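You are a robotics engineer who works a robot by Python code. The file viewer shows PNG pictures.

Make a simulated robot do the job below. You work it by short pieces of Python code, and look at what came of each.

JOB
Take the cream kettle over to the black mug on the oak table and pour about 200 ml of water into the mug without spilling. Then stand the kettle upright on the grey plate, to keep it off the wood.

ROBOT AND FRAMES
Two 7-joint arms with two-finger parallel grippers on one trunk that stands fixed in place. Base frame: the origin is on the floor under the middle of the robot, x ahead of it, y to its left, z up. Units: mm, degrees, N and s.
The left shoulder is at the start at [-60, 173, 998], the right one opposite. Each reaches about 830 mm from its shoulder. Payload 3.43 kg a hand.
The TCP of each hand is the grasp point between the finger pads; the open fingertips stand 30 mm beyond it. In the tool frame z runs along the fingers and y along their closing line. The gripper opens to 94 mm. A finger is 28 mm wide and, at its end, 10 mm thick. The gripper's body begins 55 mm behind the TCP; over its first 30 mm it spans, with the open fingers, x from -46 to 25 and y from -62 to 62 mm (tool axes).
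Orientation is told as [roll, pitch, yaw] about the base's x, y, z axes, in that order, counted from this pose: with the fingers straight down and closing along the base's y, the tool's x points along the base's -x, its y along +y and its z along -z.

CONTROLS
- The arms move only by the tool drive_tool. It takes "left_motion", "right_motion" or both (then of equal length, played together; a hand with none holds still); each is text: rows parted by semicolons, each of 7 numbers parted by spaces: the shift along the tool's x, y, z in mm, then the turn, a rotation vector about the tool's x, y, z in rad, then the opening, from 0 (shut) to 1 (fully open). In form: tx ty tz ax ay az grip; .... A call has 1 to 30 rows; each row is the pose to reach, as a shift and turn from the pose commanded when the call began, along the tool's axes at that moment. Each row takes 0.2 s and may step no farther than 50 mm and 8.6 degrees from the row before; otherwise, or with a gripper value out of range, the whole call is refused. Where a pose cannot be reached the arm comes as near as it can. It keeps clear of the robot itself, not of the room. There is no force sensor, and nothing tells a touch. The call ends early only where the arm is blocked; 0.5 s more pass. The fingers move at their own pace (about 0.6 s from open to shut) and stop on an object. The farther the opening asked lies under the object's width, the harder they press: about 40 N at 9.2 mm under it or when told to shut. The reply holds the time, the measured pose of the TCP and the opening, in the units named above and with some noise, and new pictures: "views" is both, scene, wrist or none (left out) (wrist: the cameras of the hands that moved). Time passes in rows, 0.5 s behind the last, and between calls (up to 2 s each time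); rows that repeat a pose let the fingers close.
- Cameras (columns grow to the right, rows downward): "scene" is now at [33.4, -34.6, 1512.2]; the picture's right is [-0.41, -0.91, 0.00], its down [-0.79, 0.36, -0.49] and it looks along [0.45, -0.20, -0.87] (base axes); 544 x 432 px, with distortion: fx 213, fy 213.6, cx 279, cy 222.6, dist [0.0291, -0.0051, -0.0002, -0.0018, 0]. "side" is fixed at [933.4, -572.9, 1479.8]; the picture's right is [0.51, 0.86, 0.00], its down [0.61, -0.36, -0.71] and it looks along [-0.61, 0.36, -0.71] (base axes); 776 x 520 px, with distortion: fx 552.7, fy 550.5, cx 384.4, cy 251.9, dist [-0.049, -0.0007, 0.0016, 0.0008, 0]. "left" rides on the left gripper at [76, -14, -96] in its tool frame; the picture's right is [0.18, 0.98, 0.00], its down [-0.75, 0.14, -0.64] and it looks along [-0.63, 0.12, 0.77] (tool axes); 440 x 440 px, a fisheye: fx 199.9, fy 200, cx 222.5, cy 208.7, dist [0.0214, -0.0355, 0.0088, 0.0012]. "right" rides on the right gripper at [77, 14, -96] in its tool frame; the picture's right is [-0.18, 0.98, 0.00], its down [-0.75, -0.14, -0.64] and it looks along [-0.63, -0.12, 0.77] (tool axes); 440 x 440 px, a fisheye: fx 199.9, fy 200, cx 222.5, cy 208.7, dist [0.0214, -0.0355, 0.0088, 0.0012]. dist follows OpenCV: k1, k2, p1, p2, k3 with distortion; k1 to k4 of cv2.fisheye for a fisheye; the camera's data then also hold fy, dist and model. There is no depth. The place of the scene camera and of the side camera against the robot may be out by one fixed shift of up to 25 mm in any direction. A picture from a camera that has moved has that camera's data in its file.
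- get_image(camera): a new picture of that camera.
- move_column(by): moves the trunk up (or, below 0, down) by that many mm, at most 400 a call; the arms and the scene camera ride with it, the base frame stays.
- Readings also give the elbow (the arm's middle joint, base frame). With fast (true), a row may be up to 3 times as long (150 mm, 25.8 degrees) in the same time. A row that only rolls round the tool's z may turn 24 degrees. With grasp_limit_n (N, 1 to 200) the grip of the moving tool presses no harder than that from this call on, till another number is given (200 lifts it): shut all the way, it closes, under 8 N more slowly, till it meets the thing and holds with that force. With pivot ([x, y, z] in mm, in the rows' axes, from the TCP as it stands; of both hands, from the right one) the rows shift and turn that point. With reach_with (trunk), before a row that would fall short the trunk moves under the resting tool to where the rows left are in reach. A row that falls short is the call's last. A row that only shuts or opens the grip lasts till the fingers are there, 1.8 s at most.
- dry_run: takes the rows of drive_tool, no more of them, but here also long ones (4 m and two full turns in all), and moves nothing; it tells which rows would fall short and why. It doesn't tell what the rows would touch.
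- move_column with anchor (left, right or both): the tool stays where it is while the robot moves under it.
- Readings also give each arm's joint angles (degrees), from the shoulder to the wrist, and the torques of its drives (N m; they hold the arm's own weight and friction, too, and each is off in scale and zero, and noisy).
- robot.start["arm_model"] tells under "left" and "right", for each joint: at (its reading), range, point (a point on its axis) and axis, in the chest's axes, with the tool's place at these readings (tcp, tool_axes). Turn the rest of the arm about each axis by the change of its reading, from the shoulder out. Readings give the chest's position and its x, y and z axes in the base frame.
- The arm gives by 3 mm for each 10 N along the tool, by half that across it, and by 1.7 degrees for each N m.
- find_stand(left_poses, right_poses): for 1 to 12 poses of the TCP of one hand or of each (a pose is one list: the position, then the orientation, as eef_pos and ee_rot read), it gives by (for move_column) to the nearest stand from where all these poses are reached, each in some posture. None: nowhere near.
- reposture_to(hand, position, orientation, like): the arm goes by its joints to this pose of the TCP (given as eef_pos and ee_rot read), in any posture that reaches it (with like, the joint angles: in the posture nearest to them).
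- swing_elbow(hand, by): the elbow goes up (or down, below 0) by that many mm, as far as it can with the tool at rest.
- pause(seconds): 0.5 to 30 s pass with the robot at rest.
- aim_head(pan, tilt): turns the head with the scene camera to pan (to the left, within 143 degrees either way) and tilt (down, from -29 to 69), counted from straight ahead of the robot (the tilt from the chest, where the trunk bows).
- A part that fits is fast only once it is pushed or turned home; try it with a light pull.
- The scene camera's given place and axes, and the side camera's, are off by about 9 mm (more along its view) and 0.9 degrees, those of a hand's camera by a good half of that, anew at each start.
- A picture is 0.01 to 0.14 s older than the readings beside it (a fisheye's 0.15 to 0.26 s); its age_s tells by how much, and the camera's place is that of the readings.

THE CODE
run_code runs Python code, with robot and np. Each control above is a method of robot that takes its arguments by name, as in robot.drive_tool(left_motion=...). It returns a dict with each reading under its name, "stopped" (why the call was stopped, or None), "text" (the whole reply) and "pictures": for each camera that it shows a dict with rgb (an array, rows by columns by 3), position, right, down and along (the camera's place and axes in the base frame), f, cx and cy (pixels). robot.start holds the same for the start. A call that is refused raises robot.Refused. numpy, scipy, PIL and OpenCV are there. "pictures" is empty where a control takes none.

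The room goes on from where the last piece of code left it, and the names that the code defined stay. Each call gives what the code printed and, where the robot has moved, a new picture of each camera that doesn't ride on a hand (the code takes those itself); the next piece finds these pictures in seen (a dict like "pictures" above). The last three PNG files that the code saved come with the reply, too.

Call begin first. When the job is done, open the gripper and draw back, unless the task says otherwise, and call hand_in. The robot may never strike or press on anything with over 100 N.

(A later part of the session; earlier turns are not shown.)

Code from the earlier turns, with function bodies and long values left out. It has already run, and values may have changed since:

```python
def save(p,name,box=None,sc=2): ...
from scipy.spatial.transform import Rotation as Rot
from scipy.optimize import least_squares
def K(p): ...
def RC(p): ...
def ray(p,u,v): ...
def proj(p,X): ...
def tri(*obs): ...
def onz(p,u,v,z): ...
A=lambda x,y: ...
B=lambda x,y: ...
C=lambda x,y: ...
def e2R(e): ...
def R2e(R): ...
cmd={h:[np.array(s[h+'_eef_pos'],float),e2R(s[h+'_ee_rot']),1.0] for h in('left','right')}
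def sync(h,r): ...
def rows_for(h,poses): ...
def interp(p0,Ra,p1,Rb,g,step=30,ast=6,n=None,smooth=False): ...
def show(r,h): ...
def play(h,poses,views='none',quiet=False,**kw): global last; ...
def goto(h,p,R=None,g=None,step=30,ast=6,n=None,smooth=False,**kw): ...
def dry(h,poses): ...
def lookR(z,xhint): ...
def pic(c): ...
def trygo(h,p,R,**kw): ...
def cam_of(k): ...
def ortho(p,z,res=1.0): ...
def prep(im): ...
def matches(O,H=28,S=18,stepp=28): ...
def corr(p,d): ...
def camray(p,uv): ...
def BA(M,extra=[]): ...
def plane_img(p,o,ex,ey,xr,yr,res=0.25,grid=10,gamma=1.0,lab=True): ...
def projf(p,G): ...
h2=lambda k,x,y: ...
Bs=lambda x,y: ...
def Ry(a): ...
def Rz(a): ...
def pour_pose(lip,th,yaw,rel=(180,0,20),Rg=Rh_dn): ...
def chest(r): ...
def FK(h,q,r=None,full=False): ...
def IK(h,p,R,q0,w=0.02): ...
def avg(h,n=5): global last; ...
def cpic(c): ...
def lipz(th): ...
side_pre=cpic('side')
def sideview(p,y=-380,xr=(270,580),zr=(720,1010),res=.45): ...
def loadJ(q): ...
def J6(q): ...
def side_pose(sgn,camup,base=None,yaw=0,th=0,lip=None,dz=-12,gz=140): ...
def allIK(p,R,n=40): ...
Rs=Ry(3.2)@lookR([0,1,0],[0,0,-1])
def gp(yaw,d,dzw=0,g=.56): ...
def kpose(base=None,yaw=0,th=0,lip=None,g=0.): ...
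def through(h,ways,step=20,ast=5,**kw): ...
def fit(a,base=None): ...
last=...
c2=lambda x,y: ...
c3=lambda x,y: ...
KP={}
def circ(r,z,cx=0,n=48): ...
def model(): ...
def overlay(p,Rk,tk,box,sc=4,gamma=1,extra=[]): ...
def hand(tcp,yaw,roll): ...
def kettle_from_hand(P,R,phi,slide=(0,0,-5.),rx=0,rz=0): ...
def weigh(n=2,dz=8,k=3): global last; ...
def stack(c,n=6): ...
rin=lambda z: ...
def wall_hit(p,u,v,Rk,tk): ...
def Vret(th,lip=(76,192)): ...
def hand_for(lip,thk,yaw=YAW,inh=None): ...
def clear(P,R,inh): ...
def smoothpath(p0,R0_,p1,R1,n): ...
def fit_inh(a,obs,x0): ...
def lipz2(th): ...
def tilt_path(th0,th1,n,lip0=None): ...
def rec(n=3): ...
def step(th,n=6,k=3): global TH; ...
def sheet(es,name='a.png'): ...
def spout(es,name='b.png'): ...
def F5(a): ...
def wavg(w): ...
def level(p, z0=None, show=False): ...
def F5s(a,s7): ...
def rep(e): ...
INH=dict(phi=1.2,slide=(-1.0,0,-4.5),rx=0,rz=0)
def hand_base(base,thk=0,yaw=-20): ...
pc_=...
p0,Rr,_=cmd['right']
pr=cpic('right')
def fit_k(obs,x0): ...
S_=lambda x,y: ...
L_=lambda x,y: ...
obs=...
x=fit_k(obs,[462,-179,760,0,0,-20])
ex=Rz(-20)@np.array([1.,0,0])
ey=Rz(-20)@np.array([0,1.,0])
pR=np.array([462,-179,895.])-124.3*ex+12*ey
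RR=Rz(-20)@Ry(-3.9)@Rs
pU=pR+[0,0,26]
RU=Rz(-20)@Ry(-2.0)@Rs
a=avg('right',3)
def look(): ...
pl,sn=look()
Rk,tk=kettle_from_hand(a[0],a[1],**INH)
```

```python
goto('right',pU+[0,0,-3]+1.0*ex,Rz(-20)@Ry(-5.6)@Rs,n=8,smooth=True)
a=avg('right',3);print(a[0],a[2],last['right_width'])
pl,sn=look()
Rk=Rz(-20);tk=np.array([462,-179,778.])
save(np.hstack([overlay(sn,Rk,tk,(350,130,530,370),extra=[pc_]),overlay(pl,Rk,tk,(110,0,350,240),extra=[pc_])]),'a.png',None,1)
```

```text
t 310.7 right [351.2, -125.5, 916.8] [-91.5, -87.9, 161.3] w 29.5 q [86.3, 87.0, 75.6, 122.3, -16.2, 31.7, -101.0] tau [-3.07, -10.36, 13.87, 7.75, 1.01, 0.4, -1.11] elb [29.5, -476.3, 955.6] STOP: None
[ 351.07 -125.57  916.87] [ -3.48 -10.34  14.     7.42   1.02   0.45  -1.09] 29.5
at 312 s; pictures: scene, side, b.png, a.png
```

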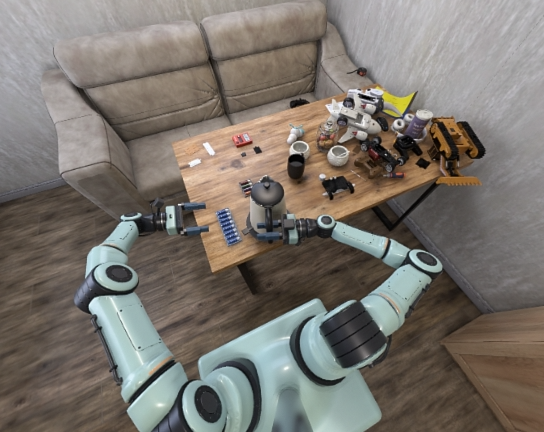

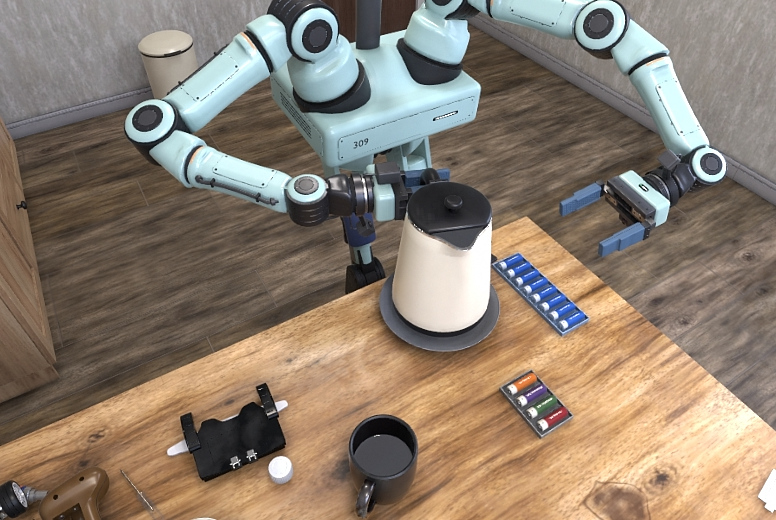

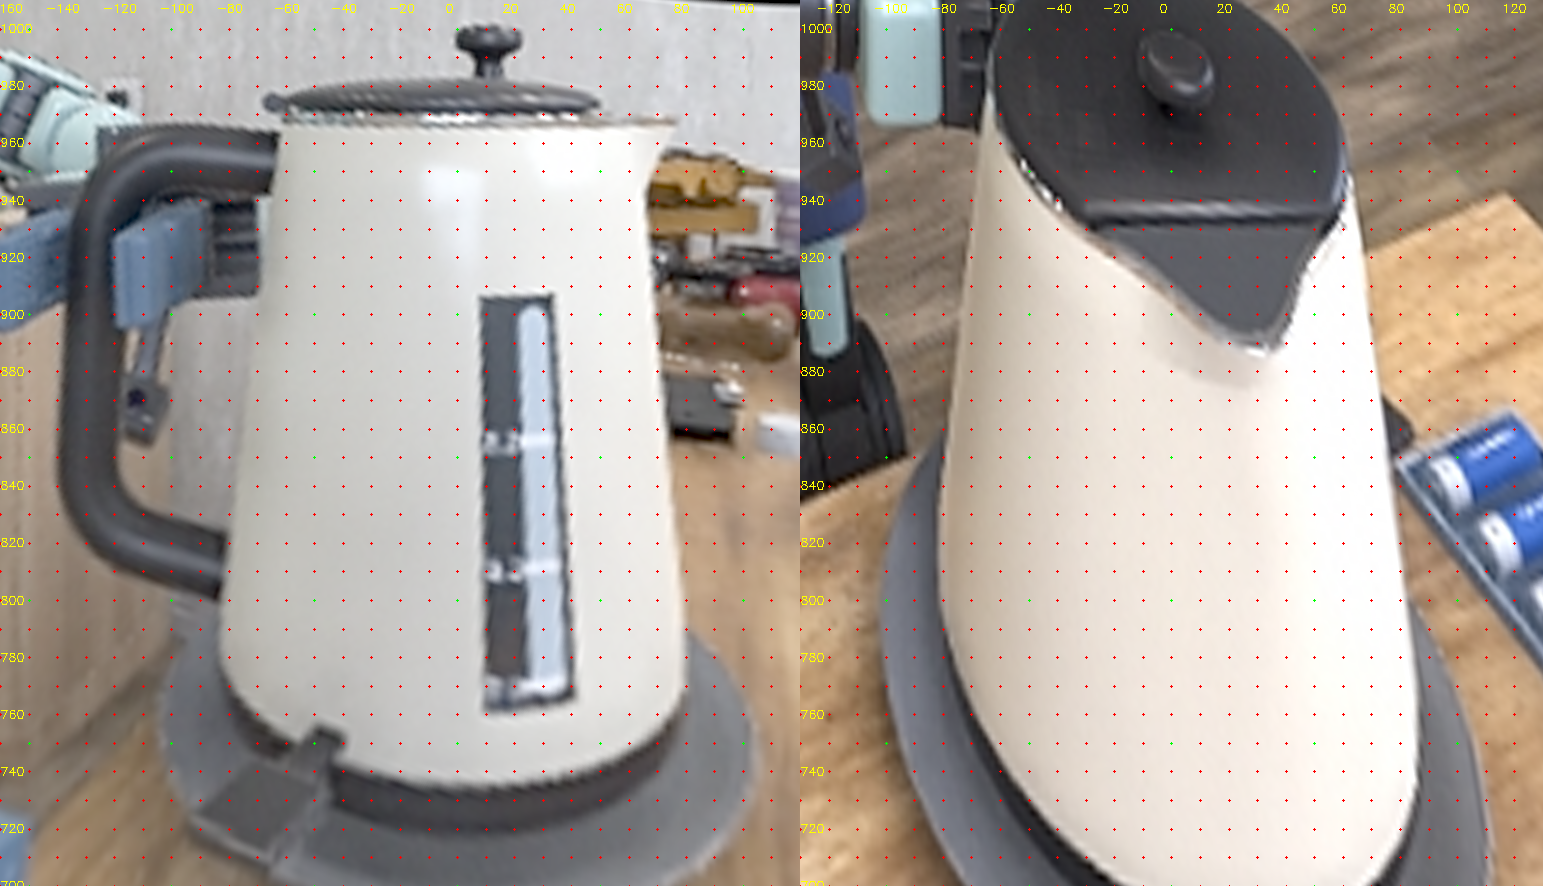

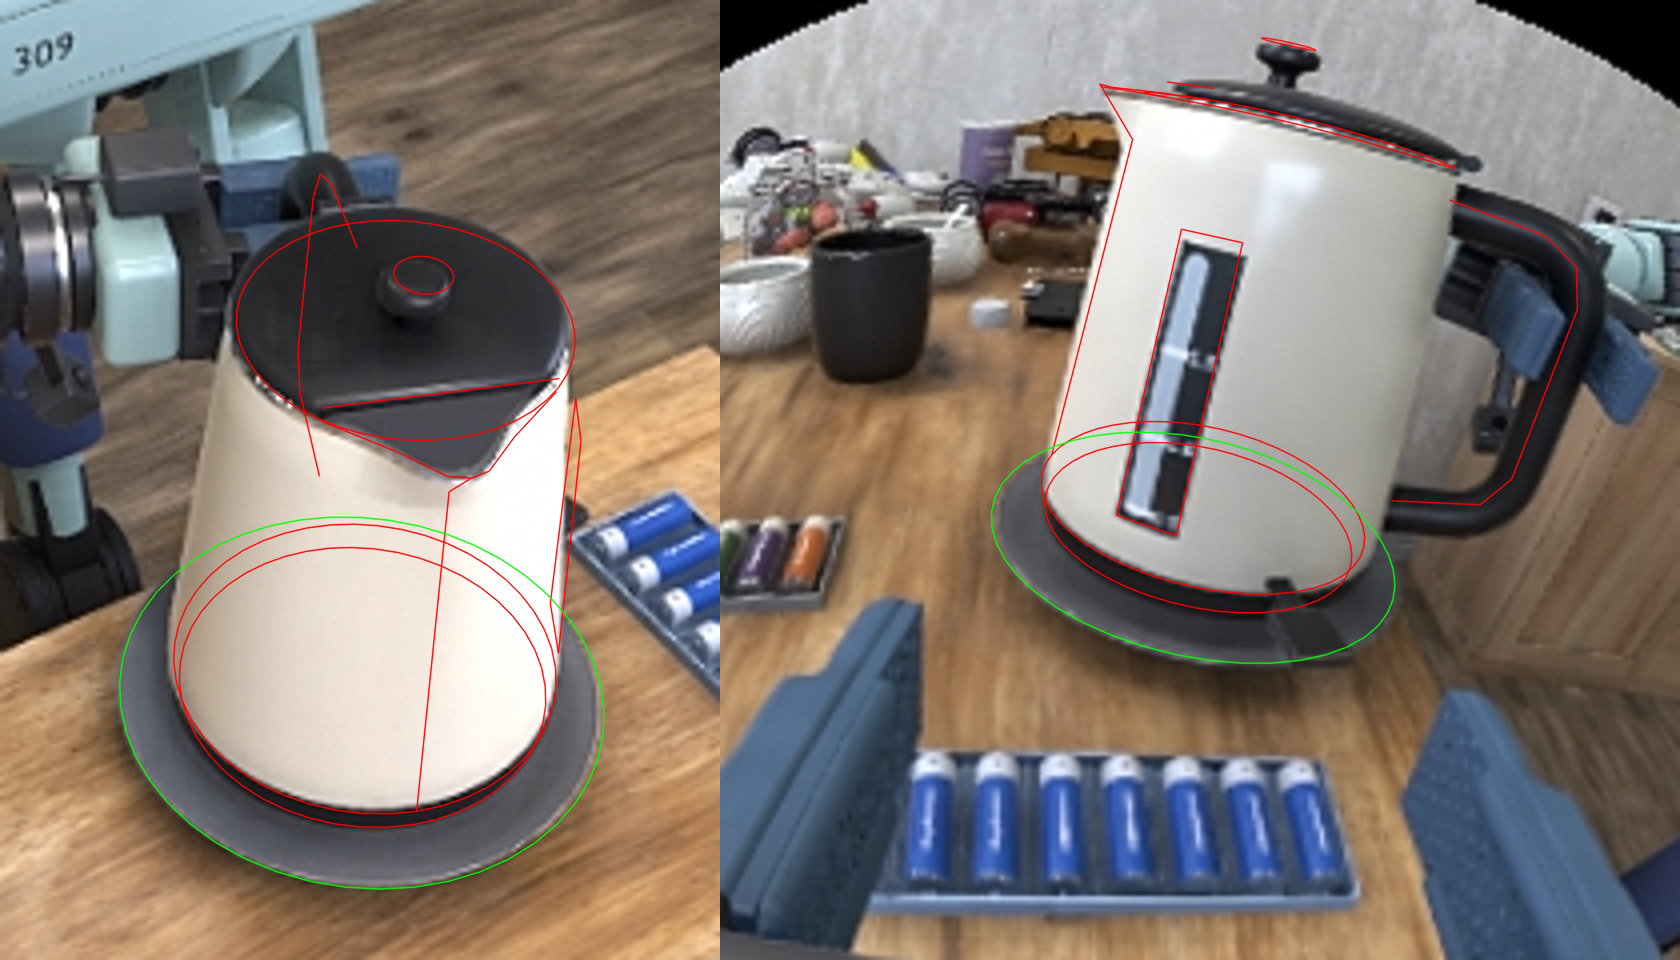

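```python
p0,Rr,_=cmd['right'];p0=p0.copy()
goto('right',p0+[0,0,-6],n=4,smooth=True,quiet=True);a0=avg('right',2);print(a0[0],a0[2])
d=6
while d<26:
    d+=1.5;goto('right',p0+[0,0,-d],n=2,quiet=True);a=avg('right',2);print(d,a[0],a[2],last['right_width'])
    if a0[2][2]-a[2][2]>1.5: break
pl,sn=look()
```

```text
[ 351.8  -125.4   911.85] [ -3.41 -10.46  13.99   7.66   1.04   0.48  -1.08]
7.5 [ 350.1  -125.    910.65] [ -3.46 -10.36  14.02   7.74   1.04   0.48  -1.08] 29.5
9.0 [ 351.2  -125.5   909.95] [ -3.45 -10.46  13.94   7.82   1.06   0.49  -1.08] 29.3
10.5 [ 350.1  -125.8   906.65] [ -3.44 -10.37  13.91   7.83   1.07   0.5   -1.09] 29.3
12.0 [ 351.1  -124.9   904.95] [ -3.42 -10.36  13.95   7.92   1.07   0.5   -1.09] 29.3
13.5 [ 350.05 -125.55  904.7 ] [ -2.92 -10.37  13.25   6.65   1.01   0.34  -0.98] 29.3
15.0 [ 349.7 -124.5  903.7] [ -2.48 -10.35  12.44   5.81   0.9    0.27  -0.89] 29.3
at 324 s; pictures: scene, side, b.png
```

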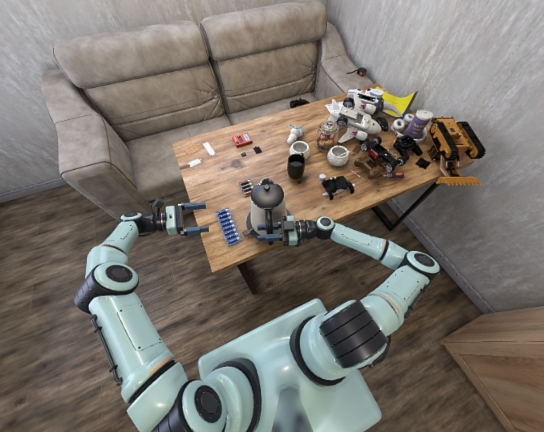

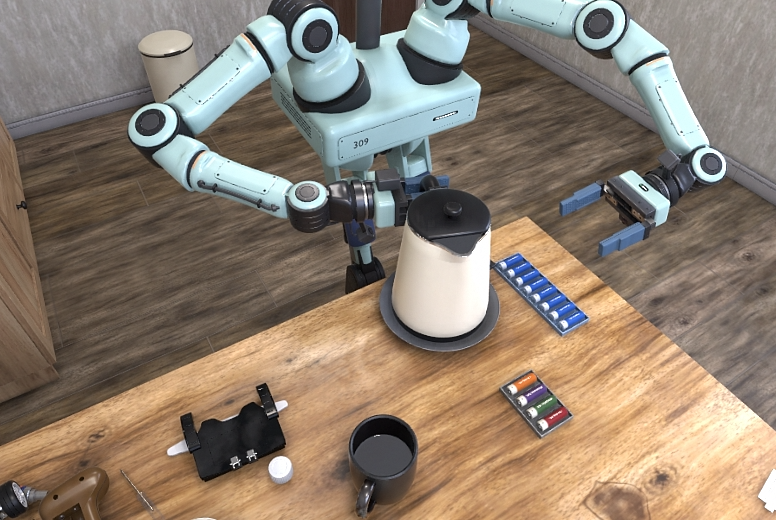

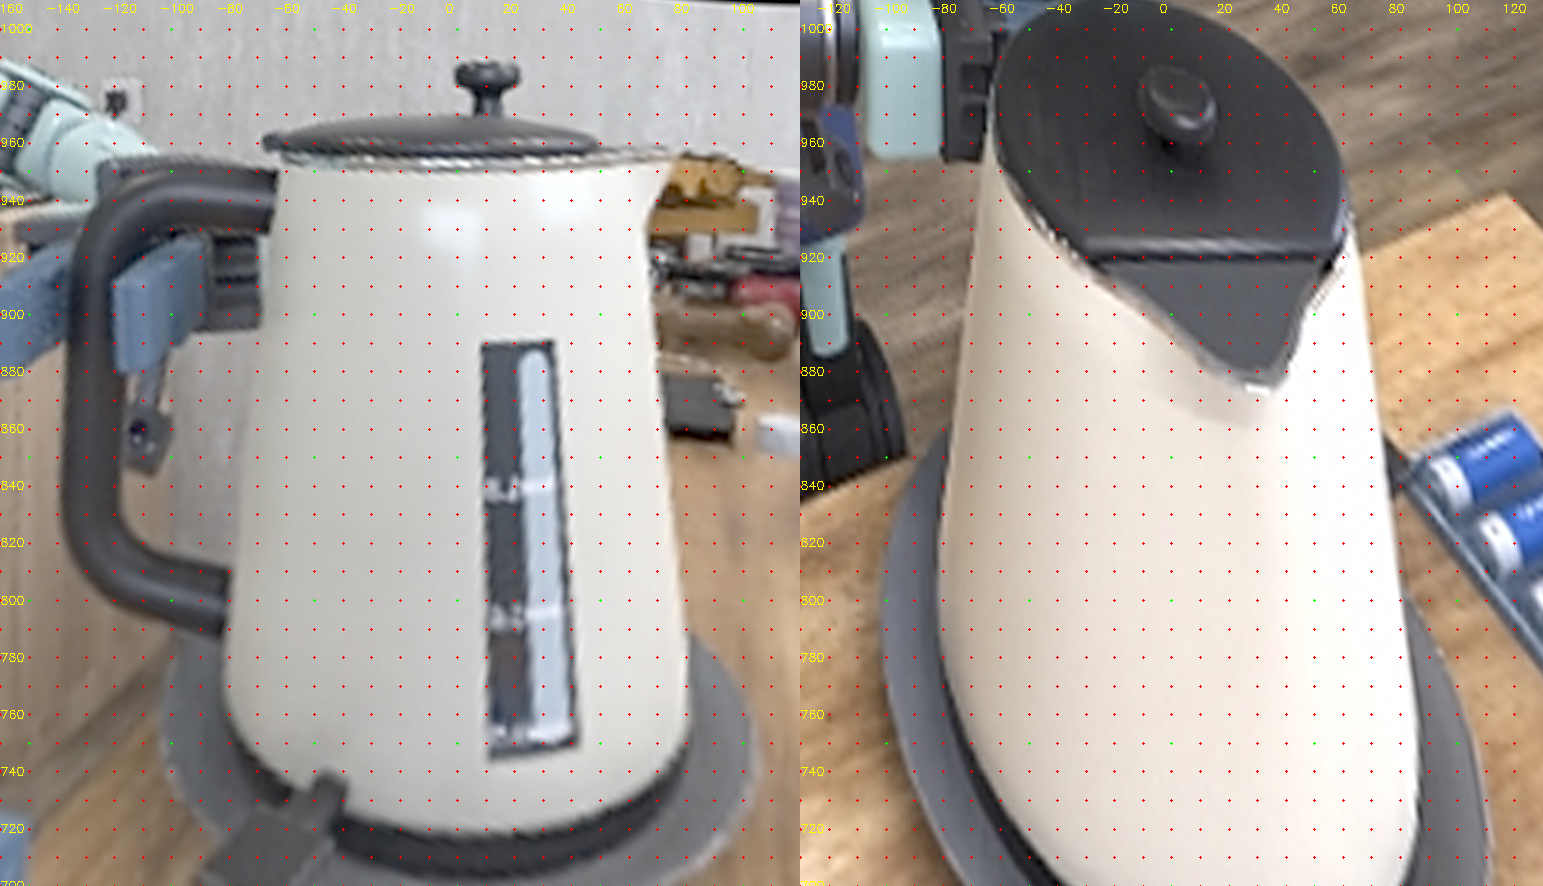

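```python
p1=cmd['right'][0].copy()
R2=Rz(-20)@Ry(-3.5)@Rs
ps=interp(p1,Rr,p1+[0,0,-2.5],R2,0.0,n=5)
play('right',ps,quiet=True);a=avg('right',2);print(a[0],a[2],last['right_width'])
p2=cmd['right'][0].copy()
play('right',[(p2,R2,g_) for g_ in(.15,.2,.24,.27,.3,.33,.36,.42,.5,.56,.56)])
a=avg('right',3);print(a[0],a[2],last['right_width'])
pl,sn=look()
Rk=Rz(-20);tk=np.array([462,-179,762.])
save(np.hstack([overlay(sn,Rk,tk,(350,130,530,370),extra=[pc_]),overlay(pl,Rk,tk,(110,0,350,240),extra=[pc_])]),'a.png',None,1)
```

```text
[ 348.5  -124.75  902.2 ] [ -1.35 -10.89   8.79   3.64   0.46   0.11  -0.45] 29.1
t 329.0 right [350.9, -126.4, 900.3] [-69.1, -89.6, 139.2] w 53.1 q [86.2, 88.3, 73.6, 120.6, -16.5, 32.8, -101.4] tau [-1.59, -9.91, 7.29, 3.8, 0.86, 0.18, 0.03] elb [27.7, -469.9, 946.9] STOP: None
[ 350.9 -126.4  900.3] [-1.59 -9.97  7.3   3.8   0.86  0.18  0.02] 53.1
at 331 s; pictures: scene, side, b.png, a.png
```

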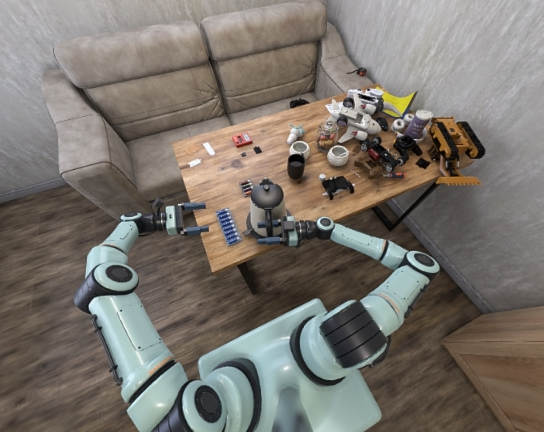

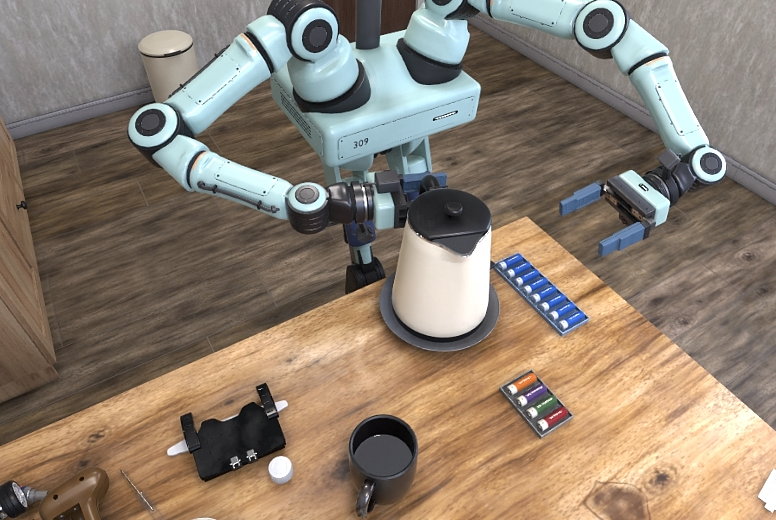

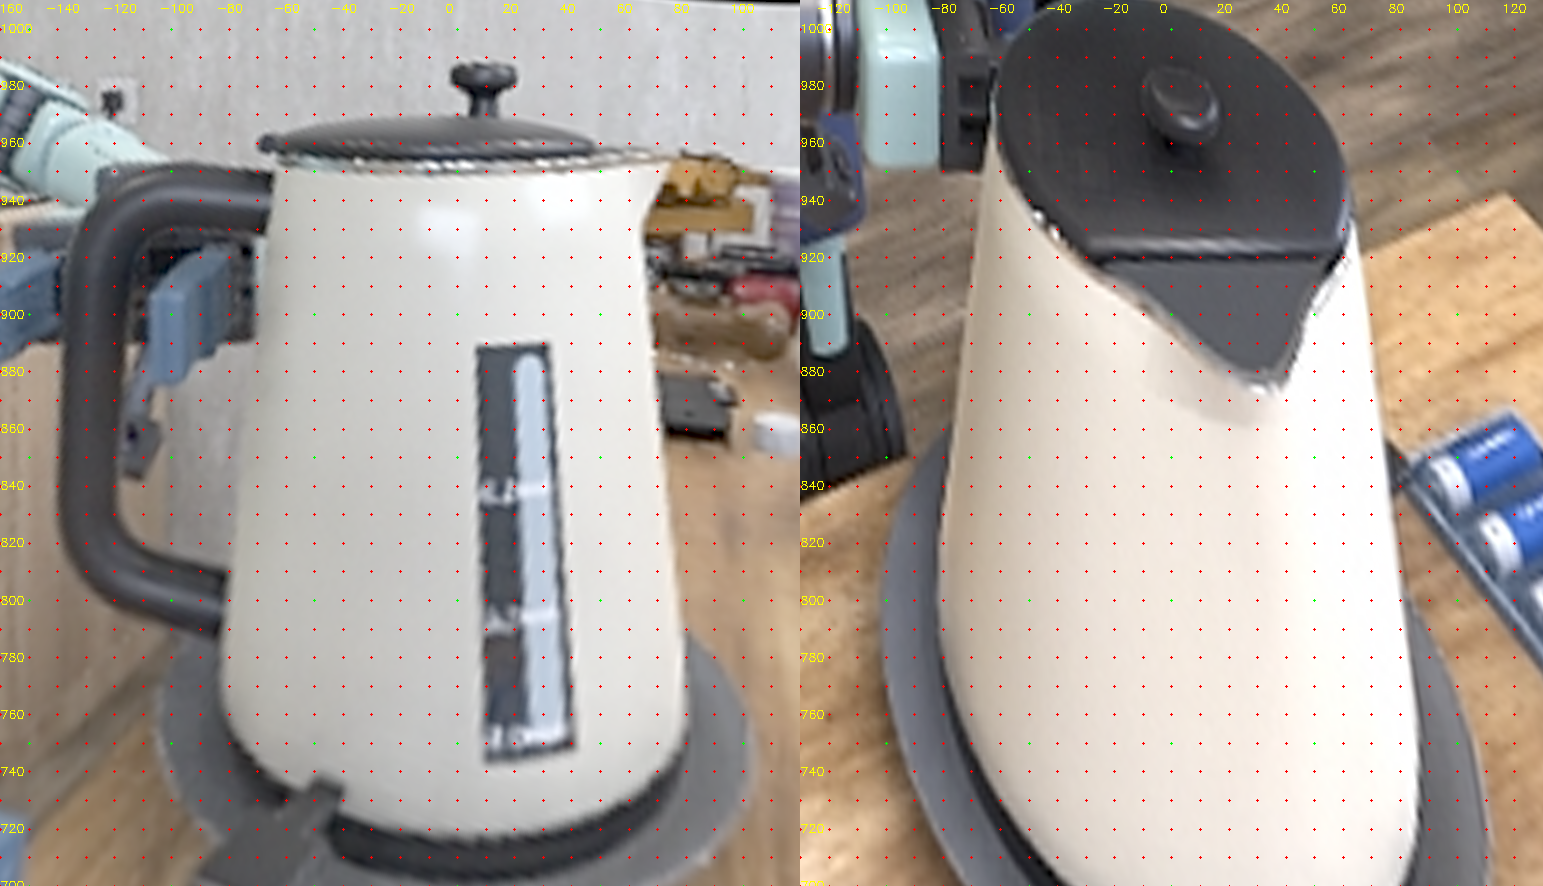

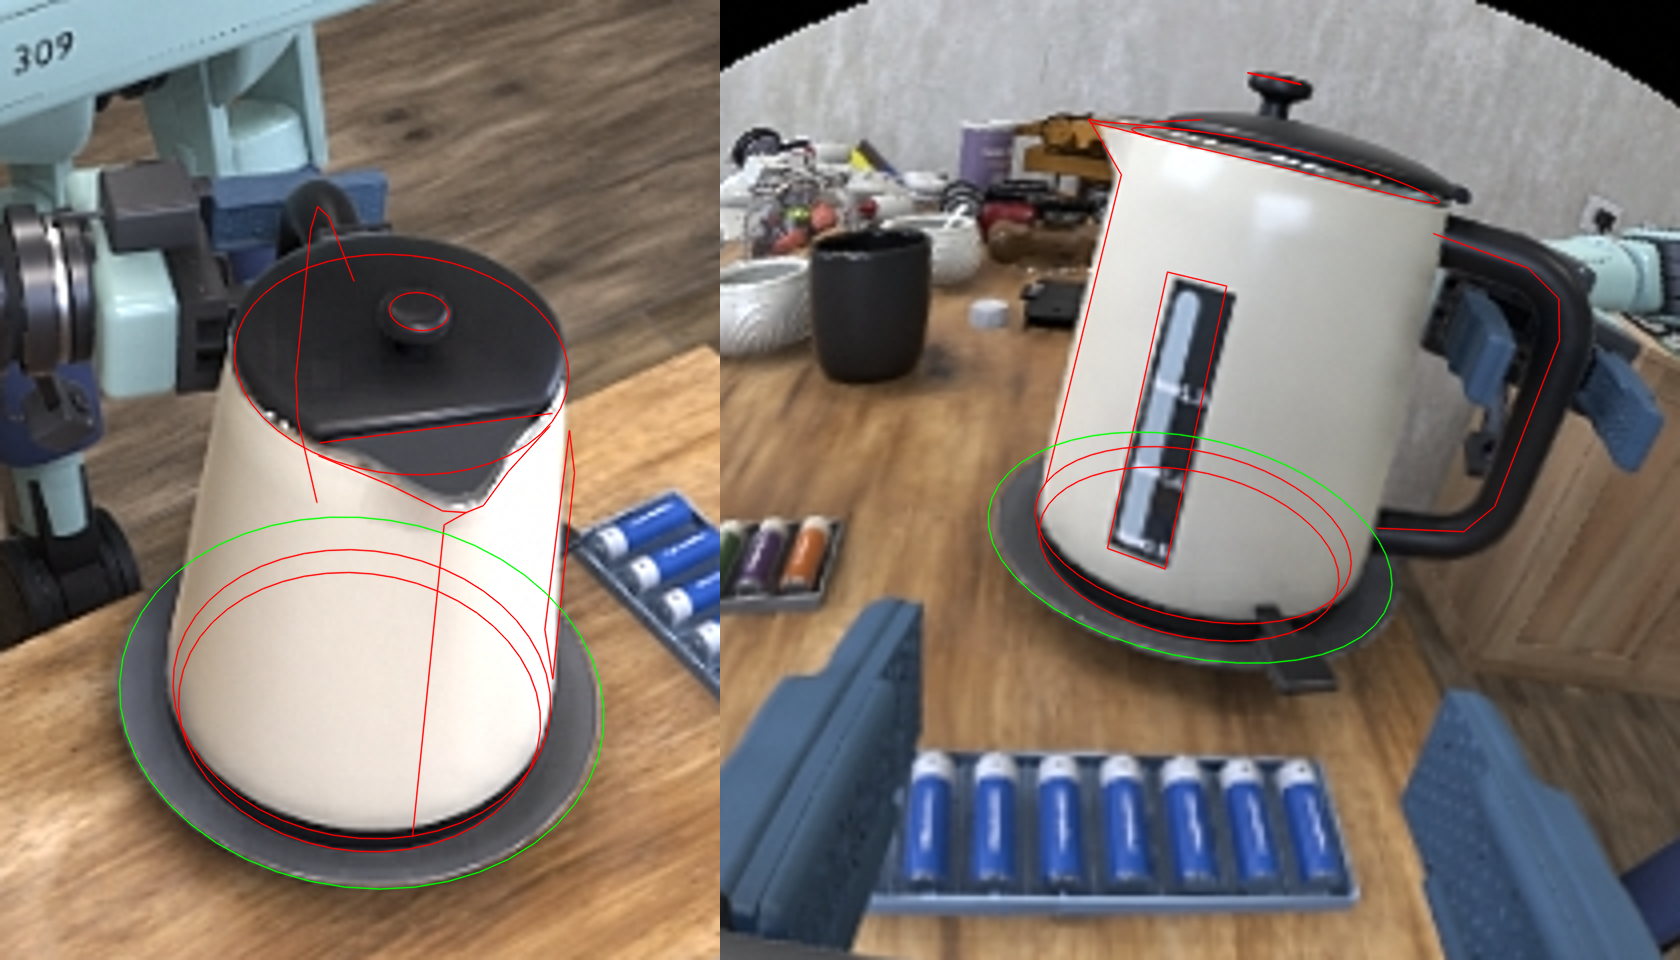

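```python
p0,Rr,_=cmd['right'];p0=p0.copy()
w1=(p0-1.5*ex,Rr,.56);w2=(p0-1.5*ex-80*ey,Rr,.56);w3=(p0-25*ex-150*ey+[0,0,10],Rr,.56);w4=(np.array([290,-340,1050.]),Rr,.56)
r=dry('right',[w1,w2,w3,w4])
if 'every row' in r['text']:
    through('right',[w1,w2],step=8)
    through('right',[w3,w4],step=20)
    goto('right',cmd['right'][0],g=1.0,n=2,quiet=True)
trygo('left',[560,-20,1060],lookR([0.15,-0.9,-0.7],[0,0,1]))
robot.pause(seconds=2)
pl=cpic('left');sn=stack('side',4);save(pl,'a.png')
x,pts,err,f=level(sn);print(x,err)
d=np.abs(sn['rgbf']*(side_pre['rgb'][400:].mean()/sn['rgbf'][400:].mean())-side_pre['rgb']).mean(2)
save(np.vstack([sn['rgb'][200:],np.repeat((d[200:]*4).clip(0,255).astype(np.uint8)[...,None],3,2)]),'b.png',None,2)
```

```text
every row is in reach
t 333.2 right [321.8, -199.6, 900.0] [-68.5, -89.4, 138.6] w 53.1 q [96.3, 86.3, 76.8, 117.3, -14.5, 46.6, -103.1] tau [-0.54, -10.95, 7.53, 2.96, 1.24, 0.26, -0.01] elb [-26.7, -481.9, 961.5] STOP: None
t 336.6 right [290.9, -340.2, 1051.4] [-66.5, -89.5, 136.6] w 53.1 q [107.2, 71.0, 97.1, 105.4, 0.9, 71.0, -93.1] tau [-0.56, -12.11, 7.89, -0.64, 1.43, 0.08, 0.0] elb [-77.6, -492.5, 1063.5] STOP: None
t 339.5 left [562.1, -17.5, 1062.5] [-0.1, 52.5, 99.7] w 94.0 q [-8.2, 46.0, 1.5, 61.6, 33.5, 59.9, 90.9] tau [-6.87, -15.52, 3.16, -4.92, 0.85, -0.06, 0.01] elb [244.9, 203.6, 1241.8] STOP: None
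[ 37.4 806.4] 0.16991882995147378
at 341 s; pictures: scene, side, a.png, b.png
```

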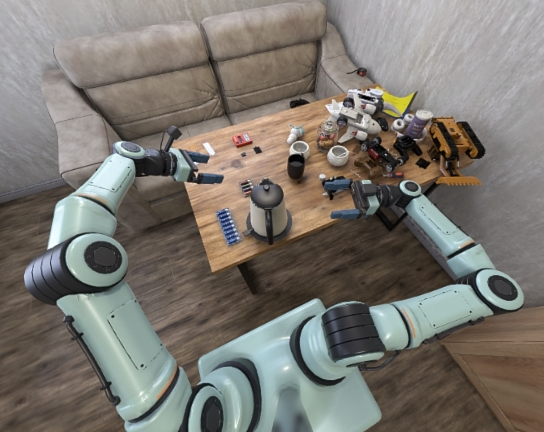

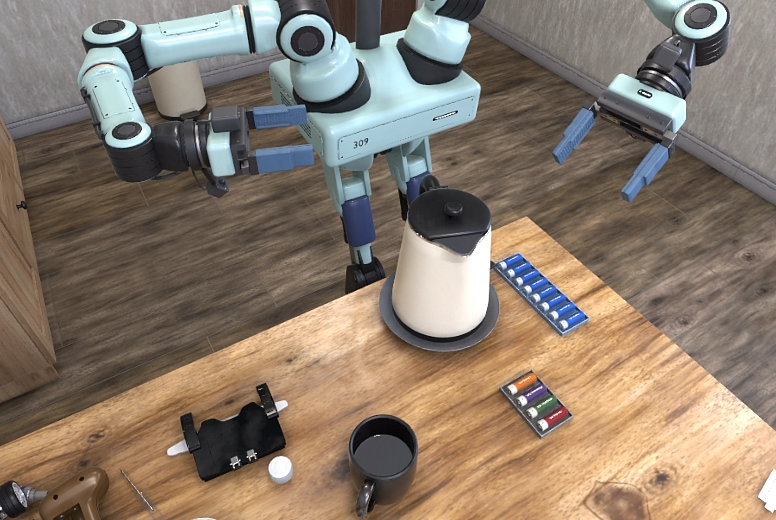

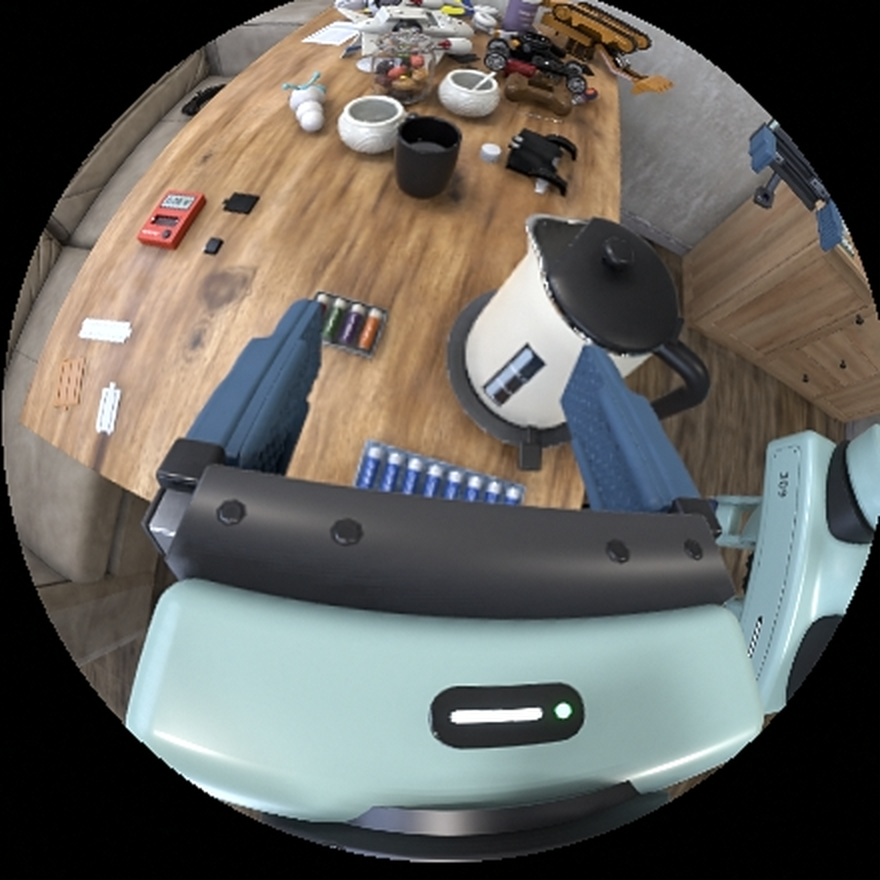

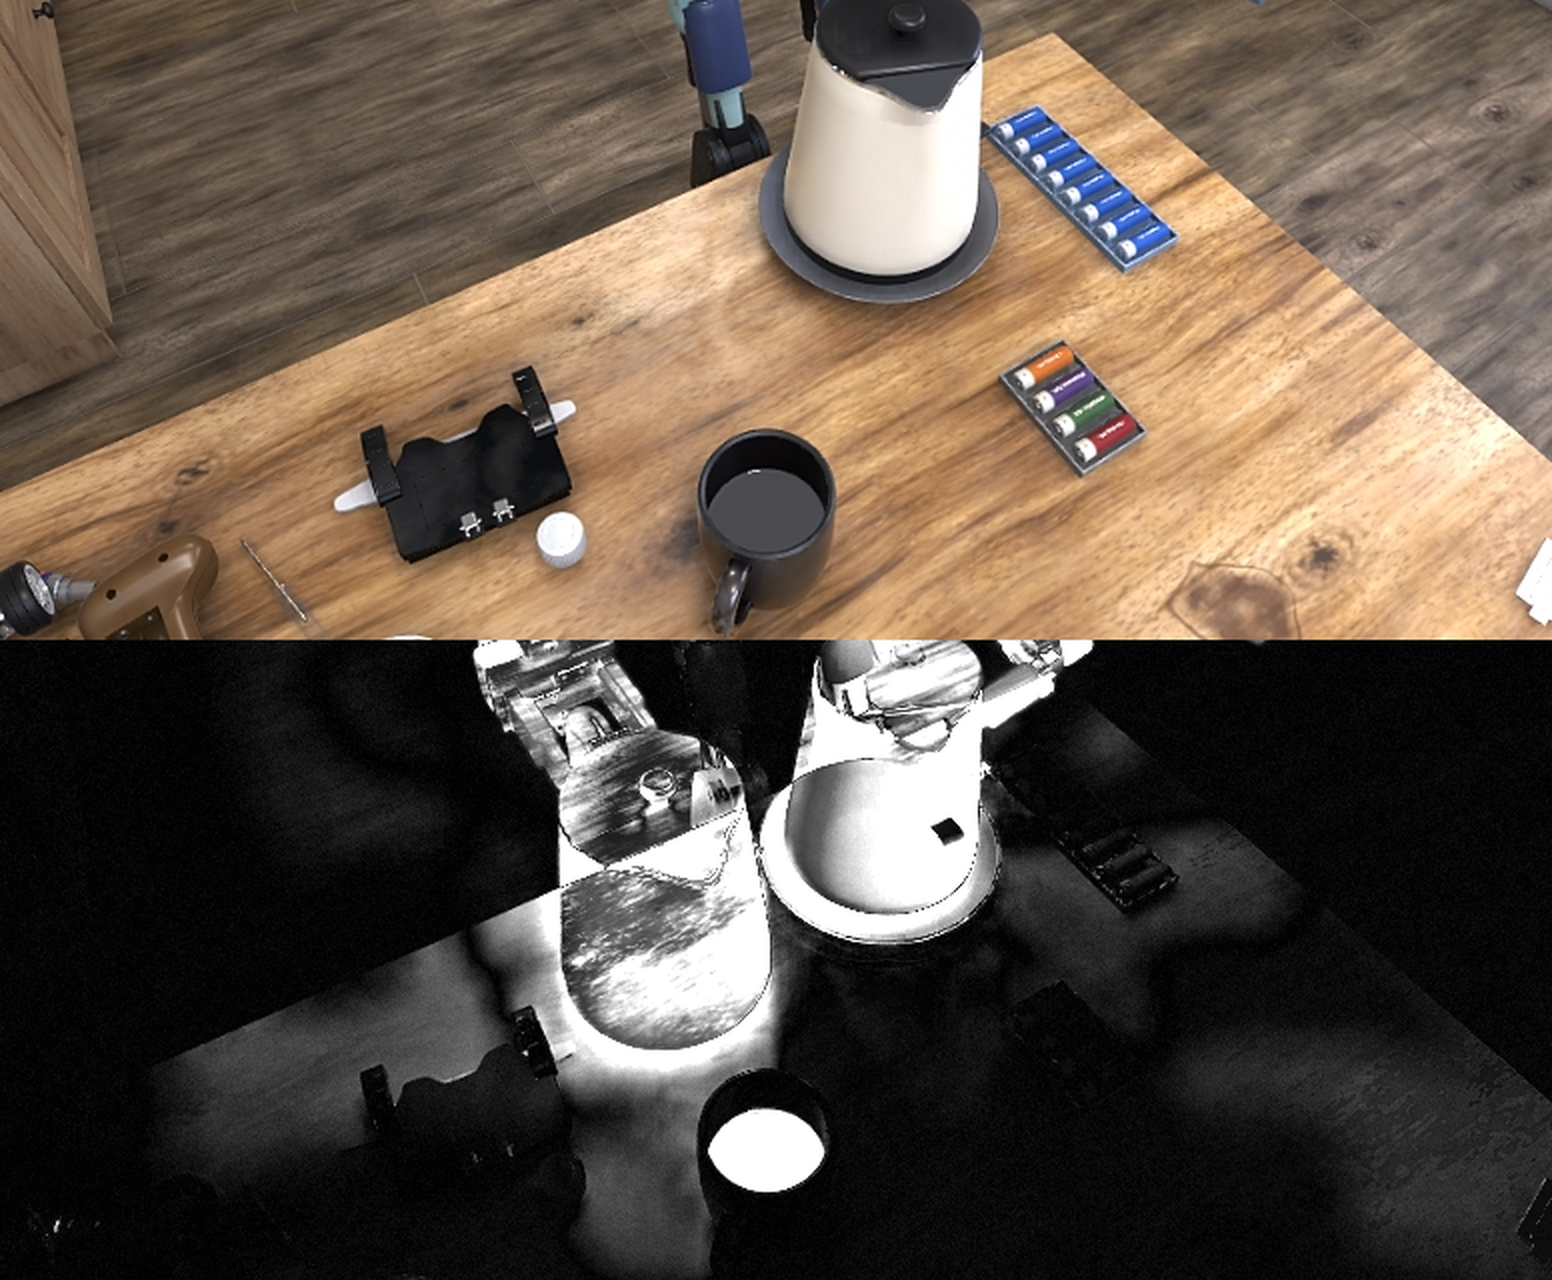

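Request:
hand_in()

```text
Handed in.
```

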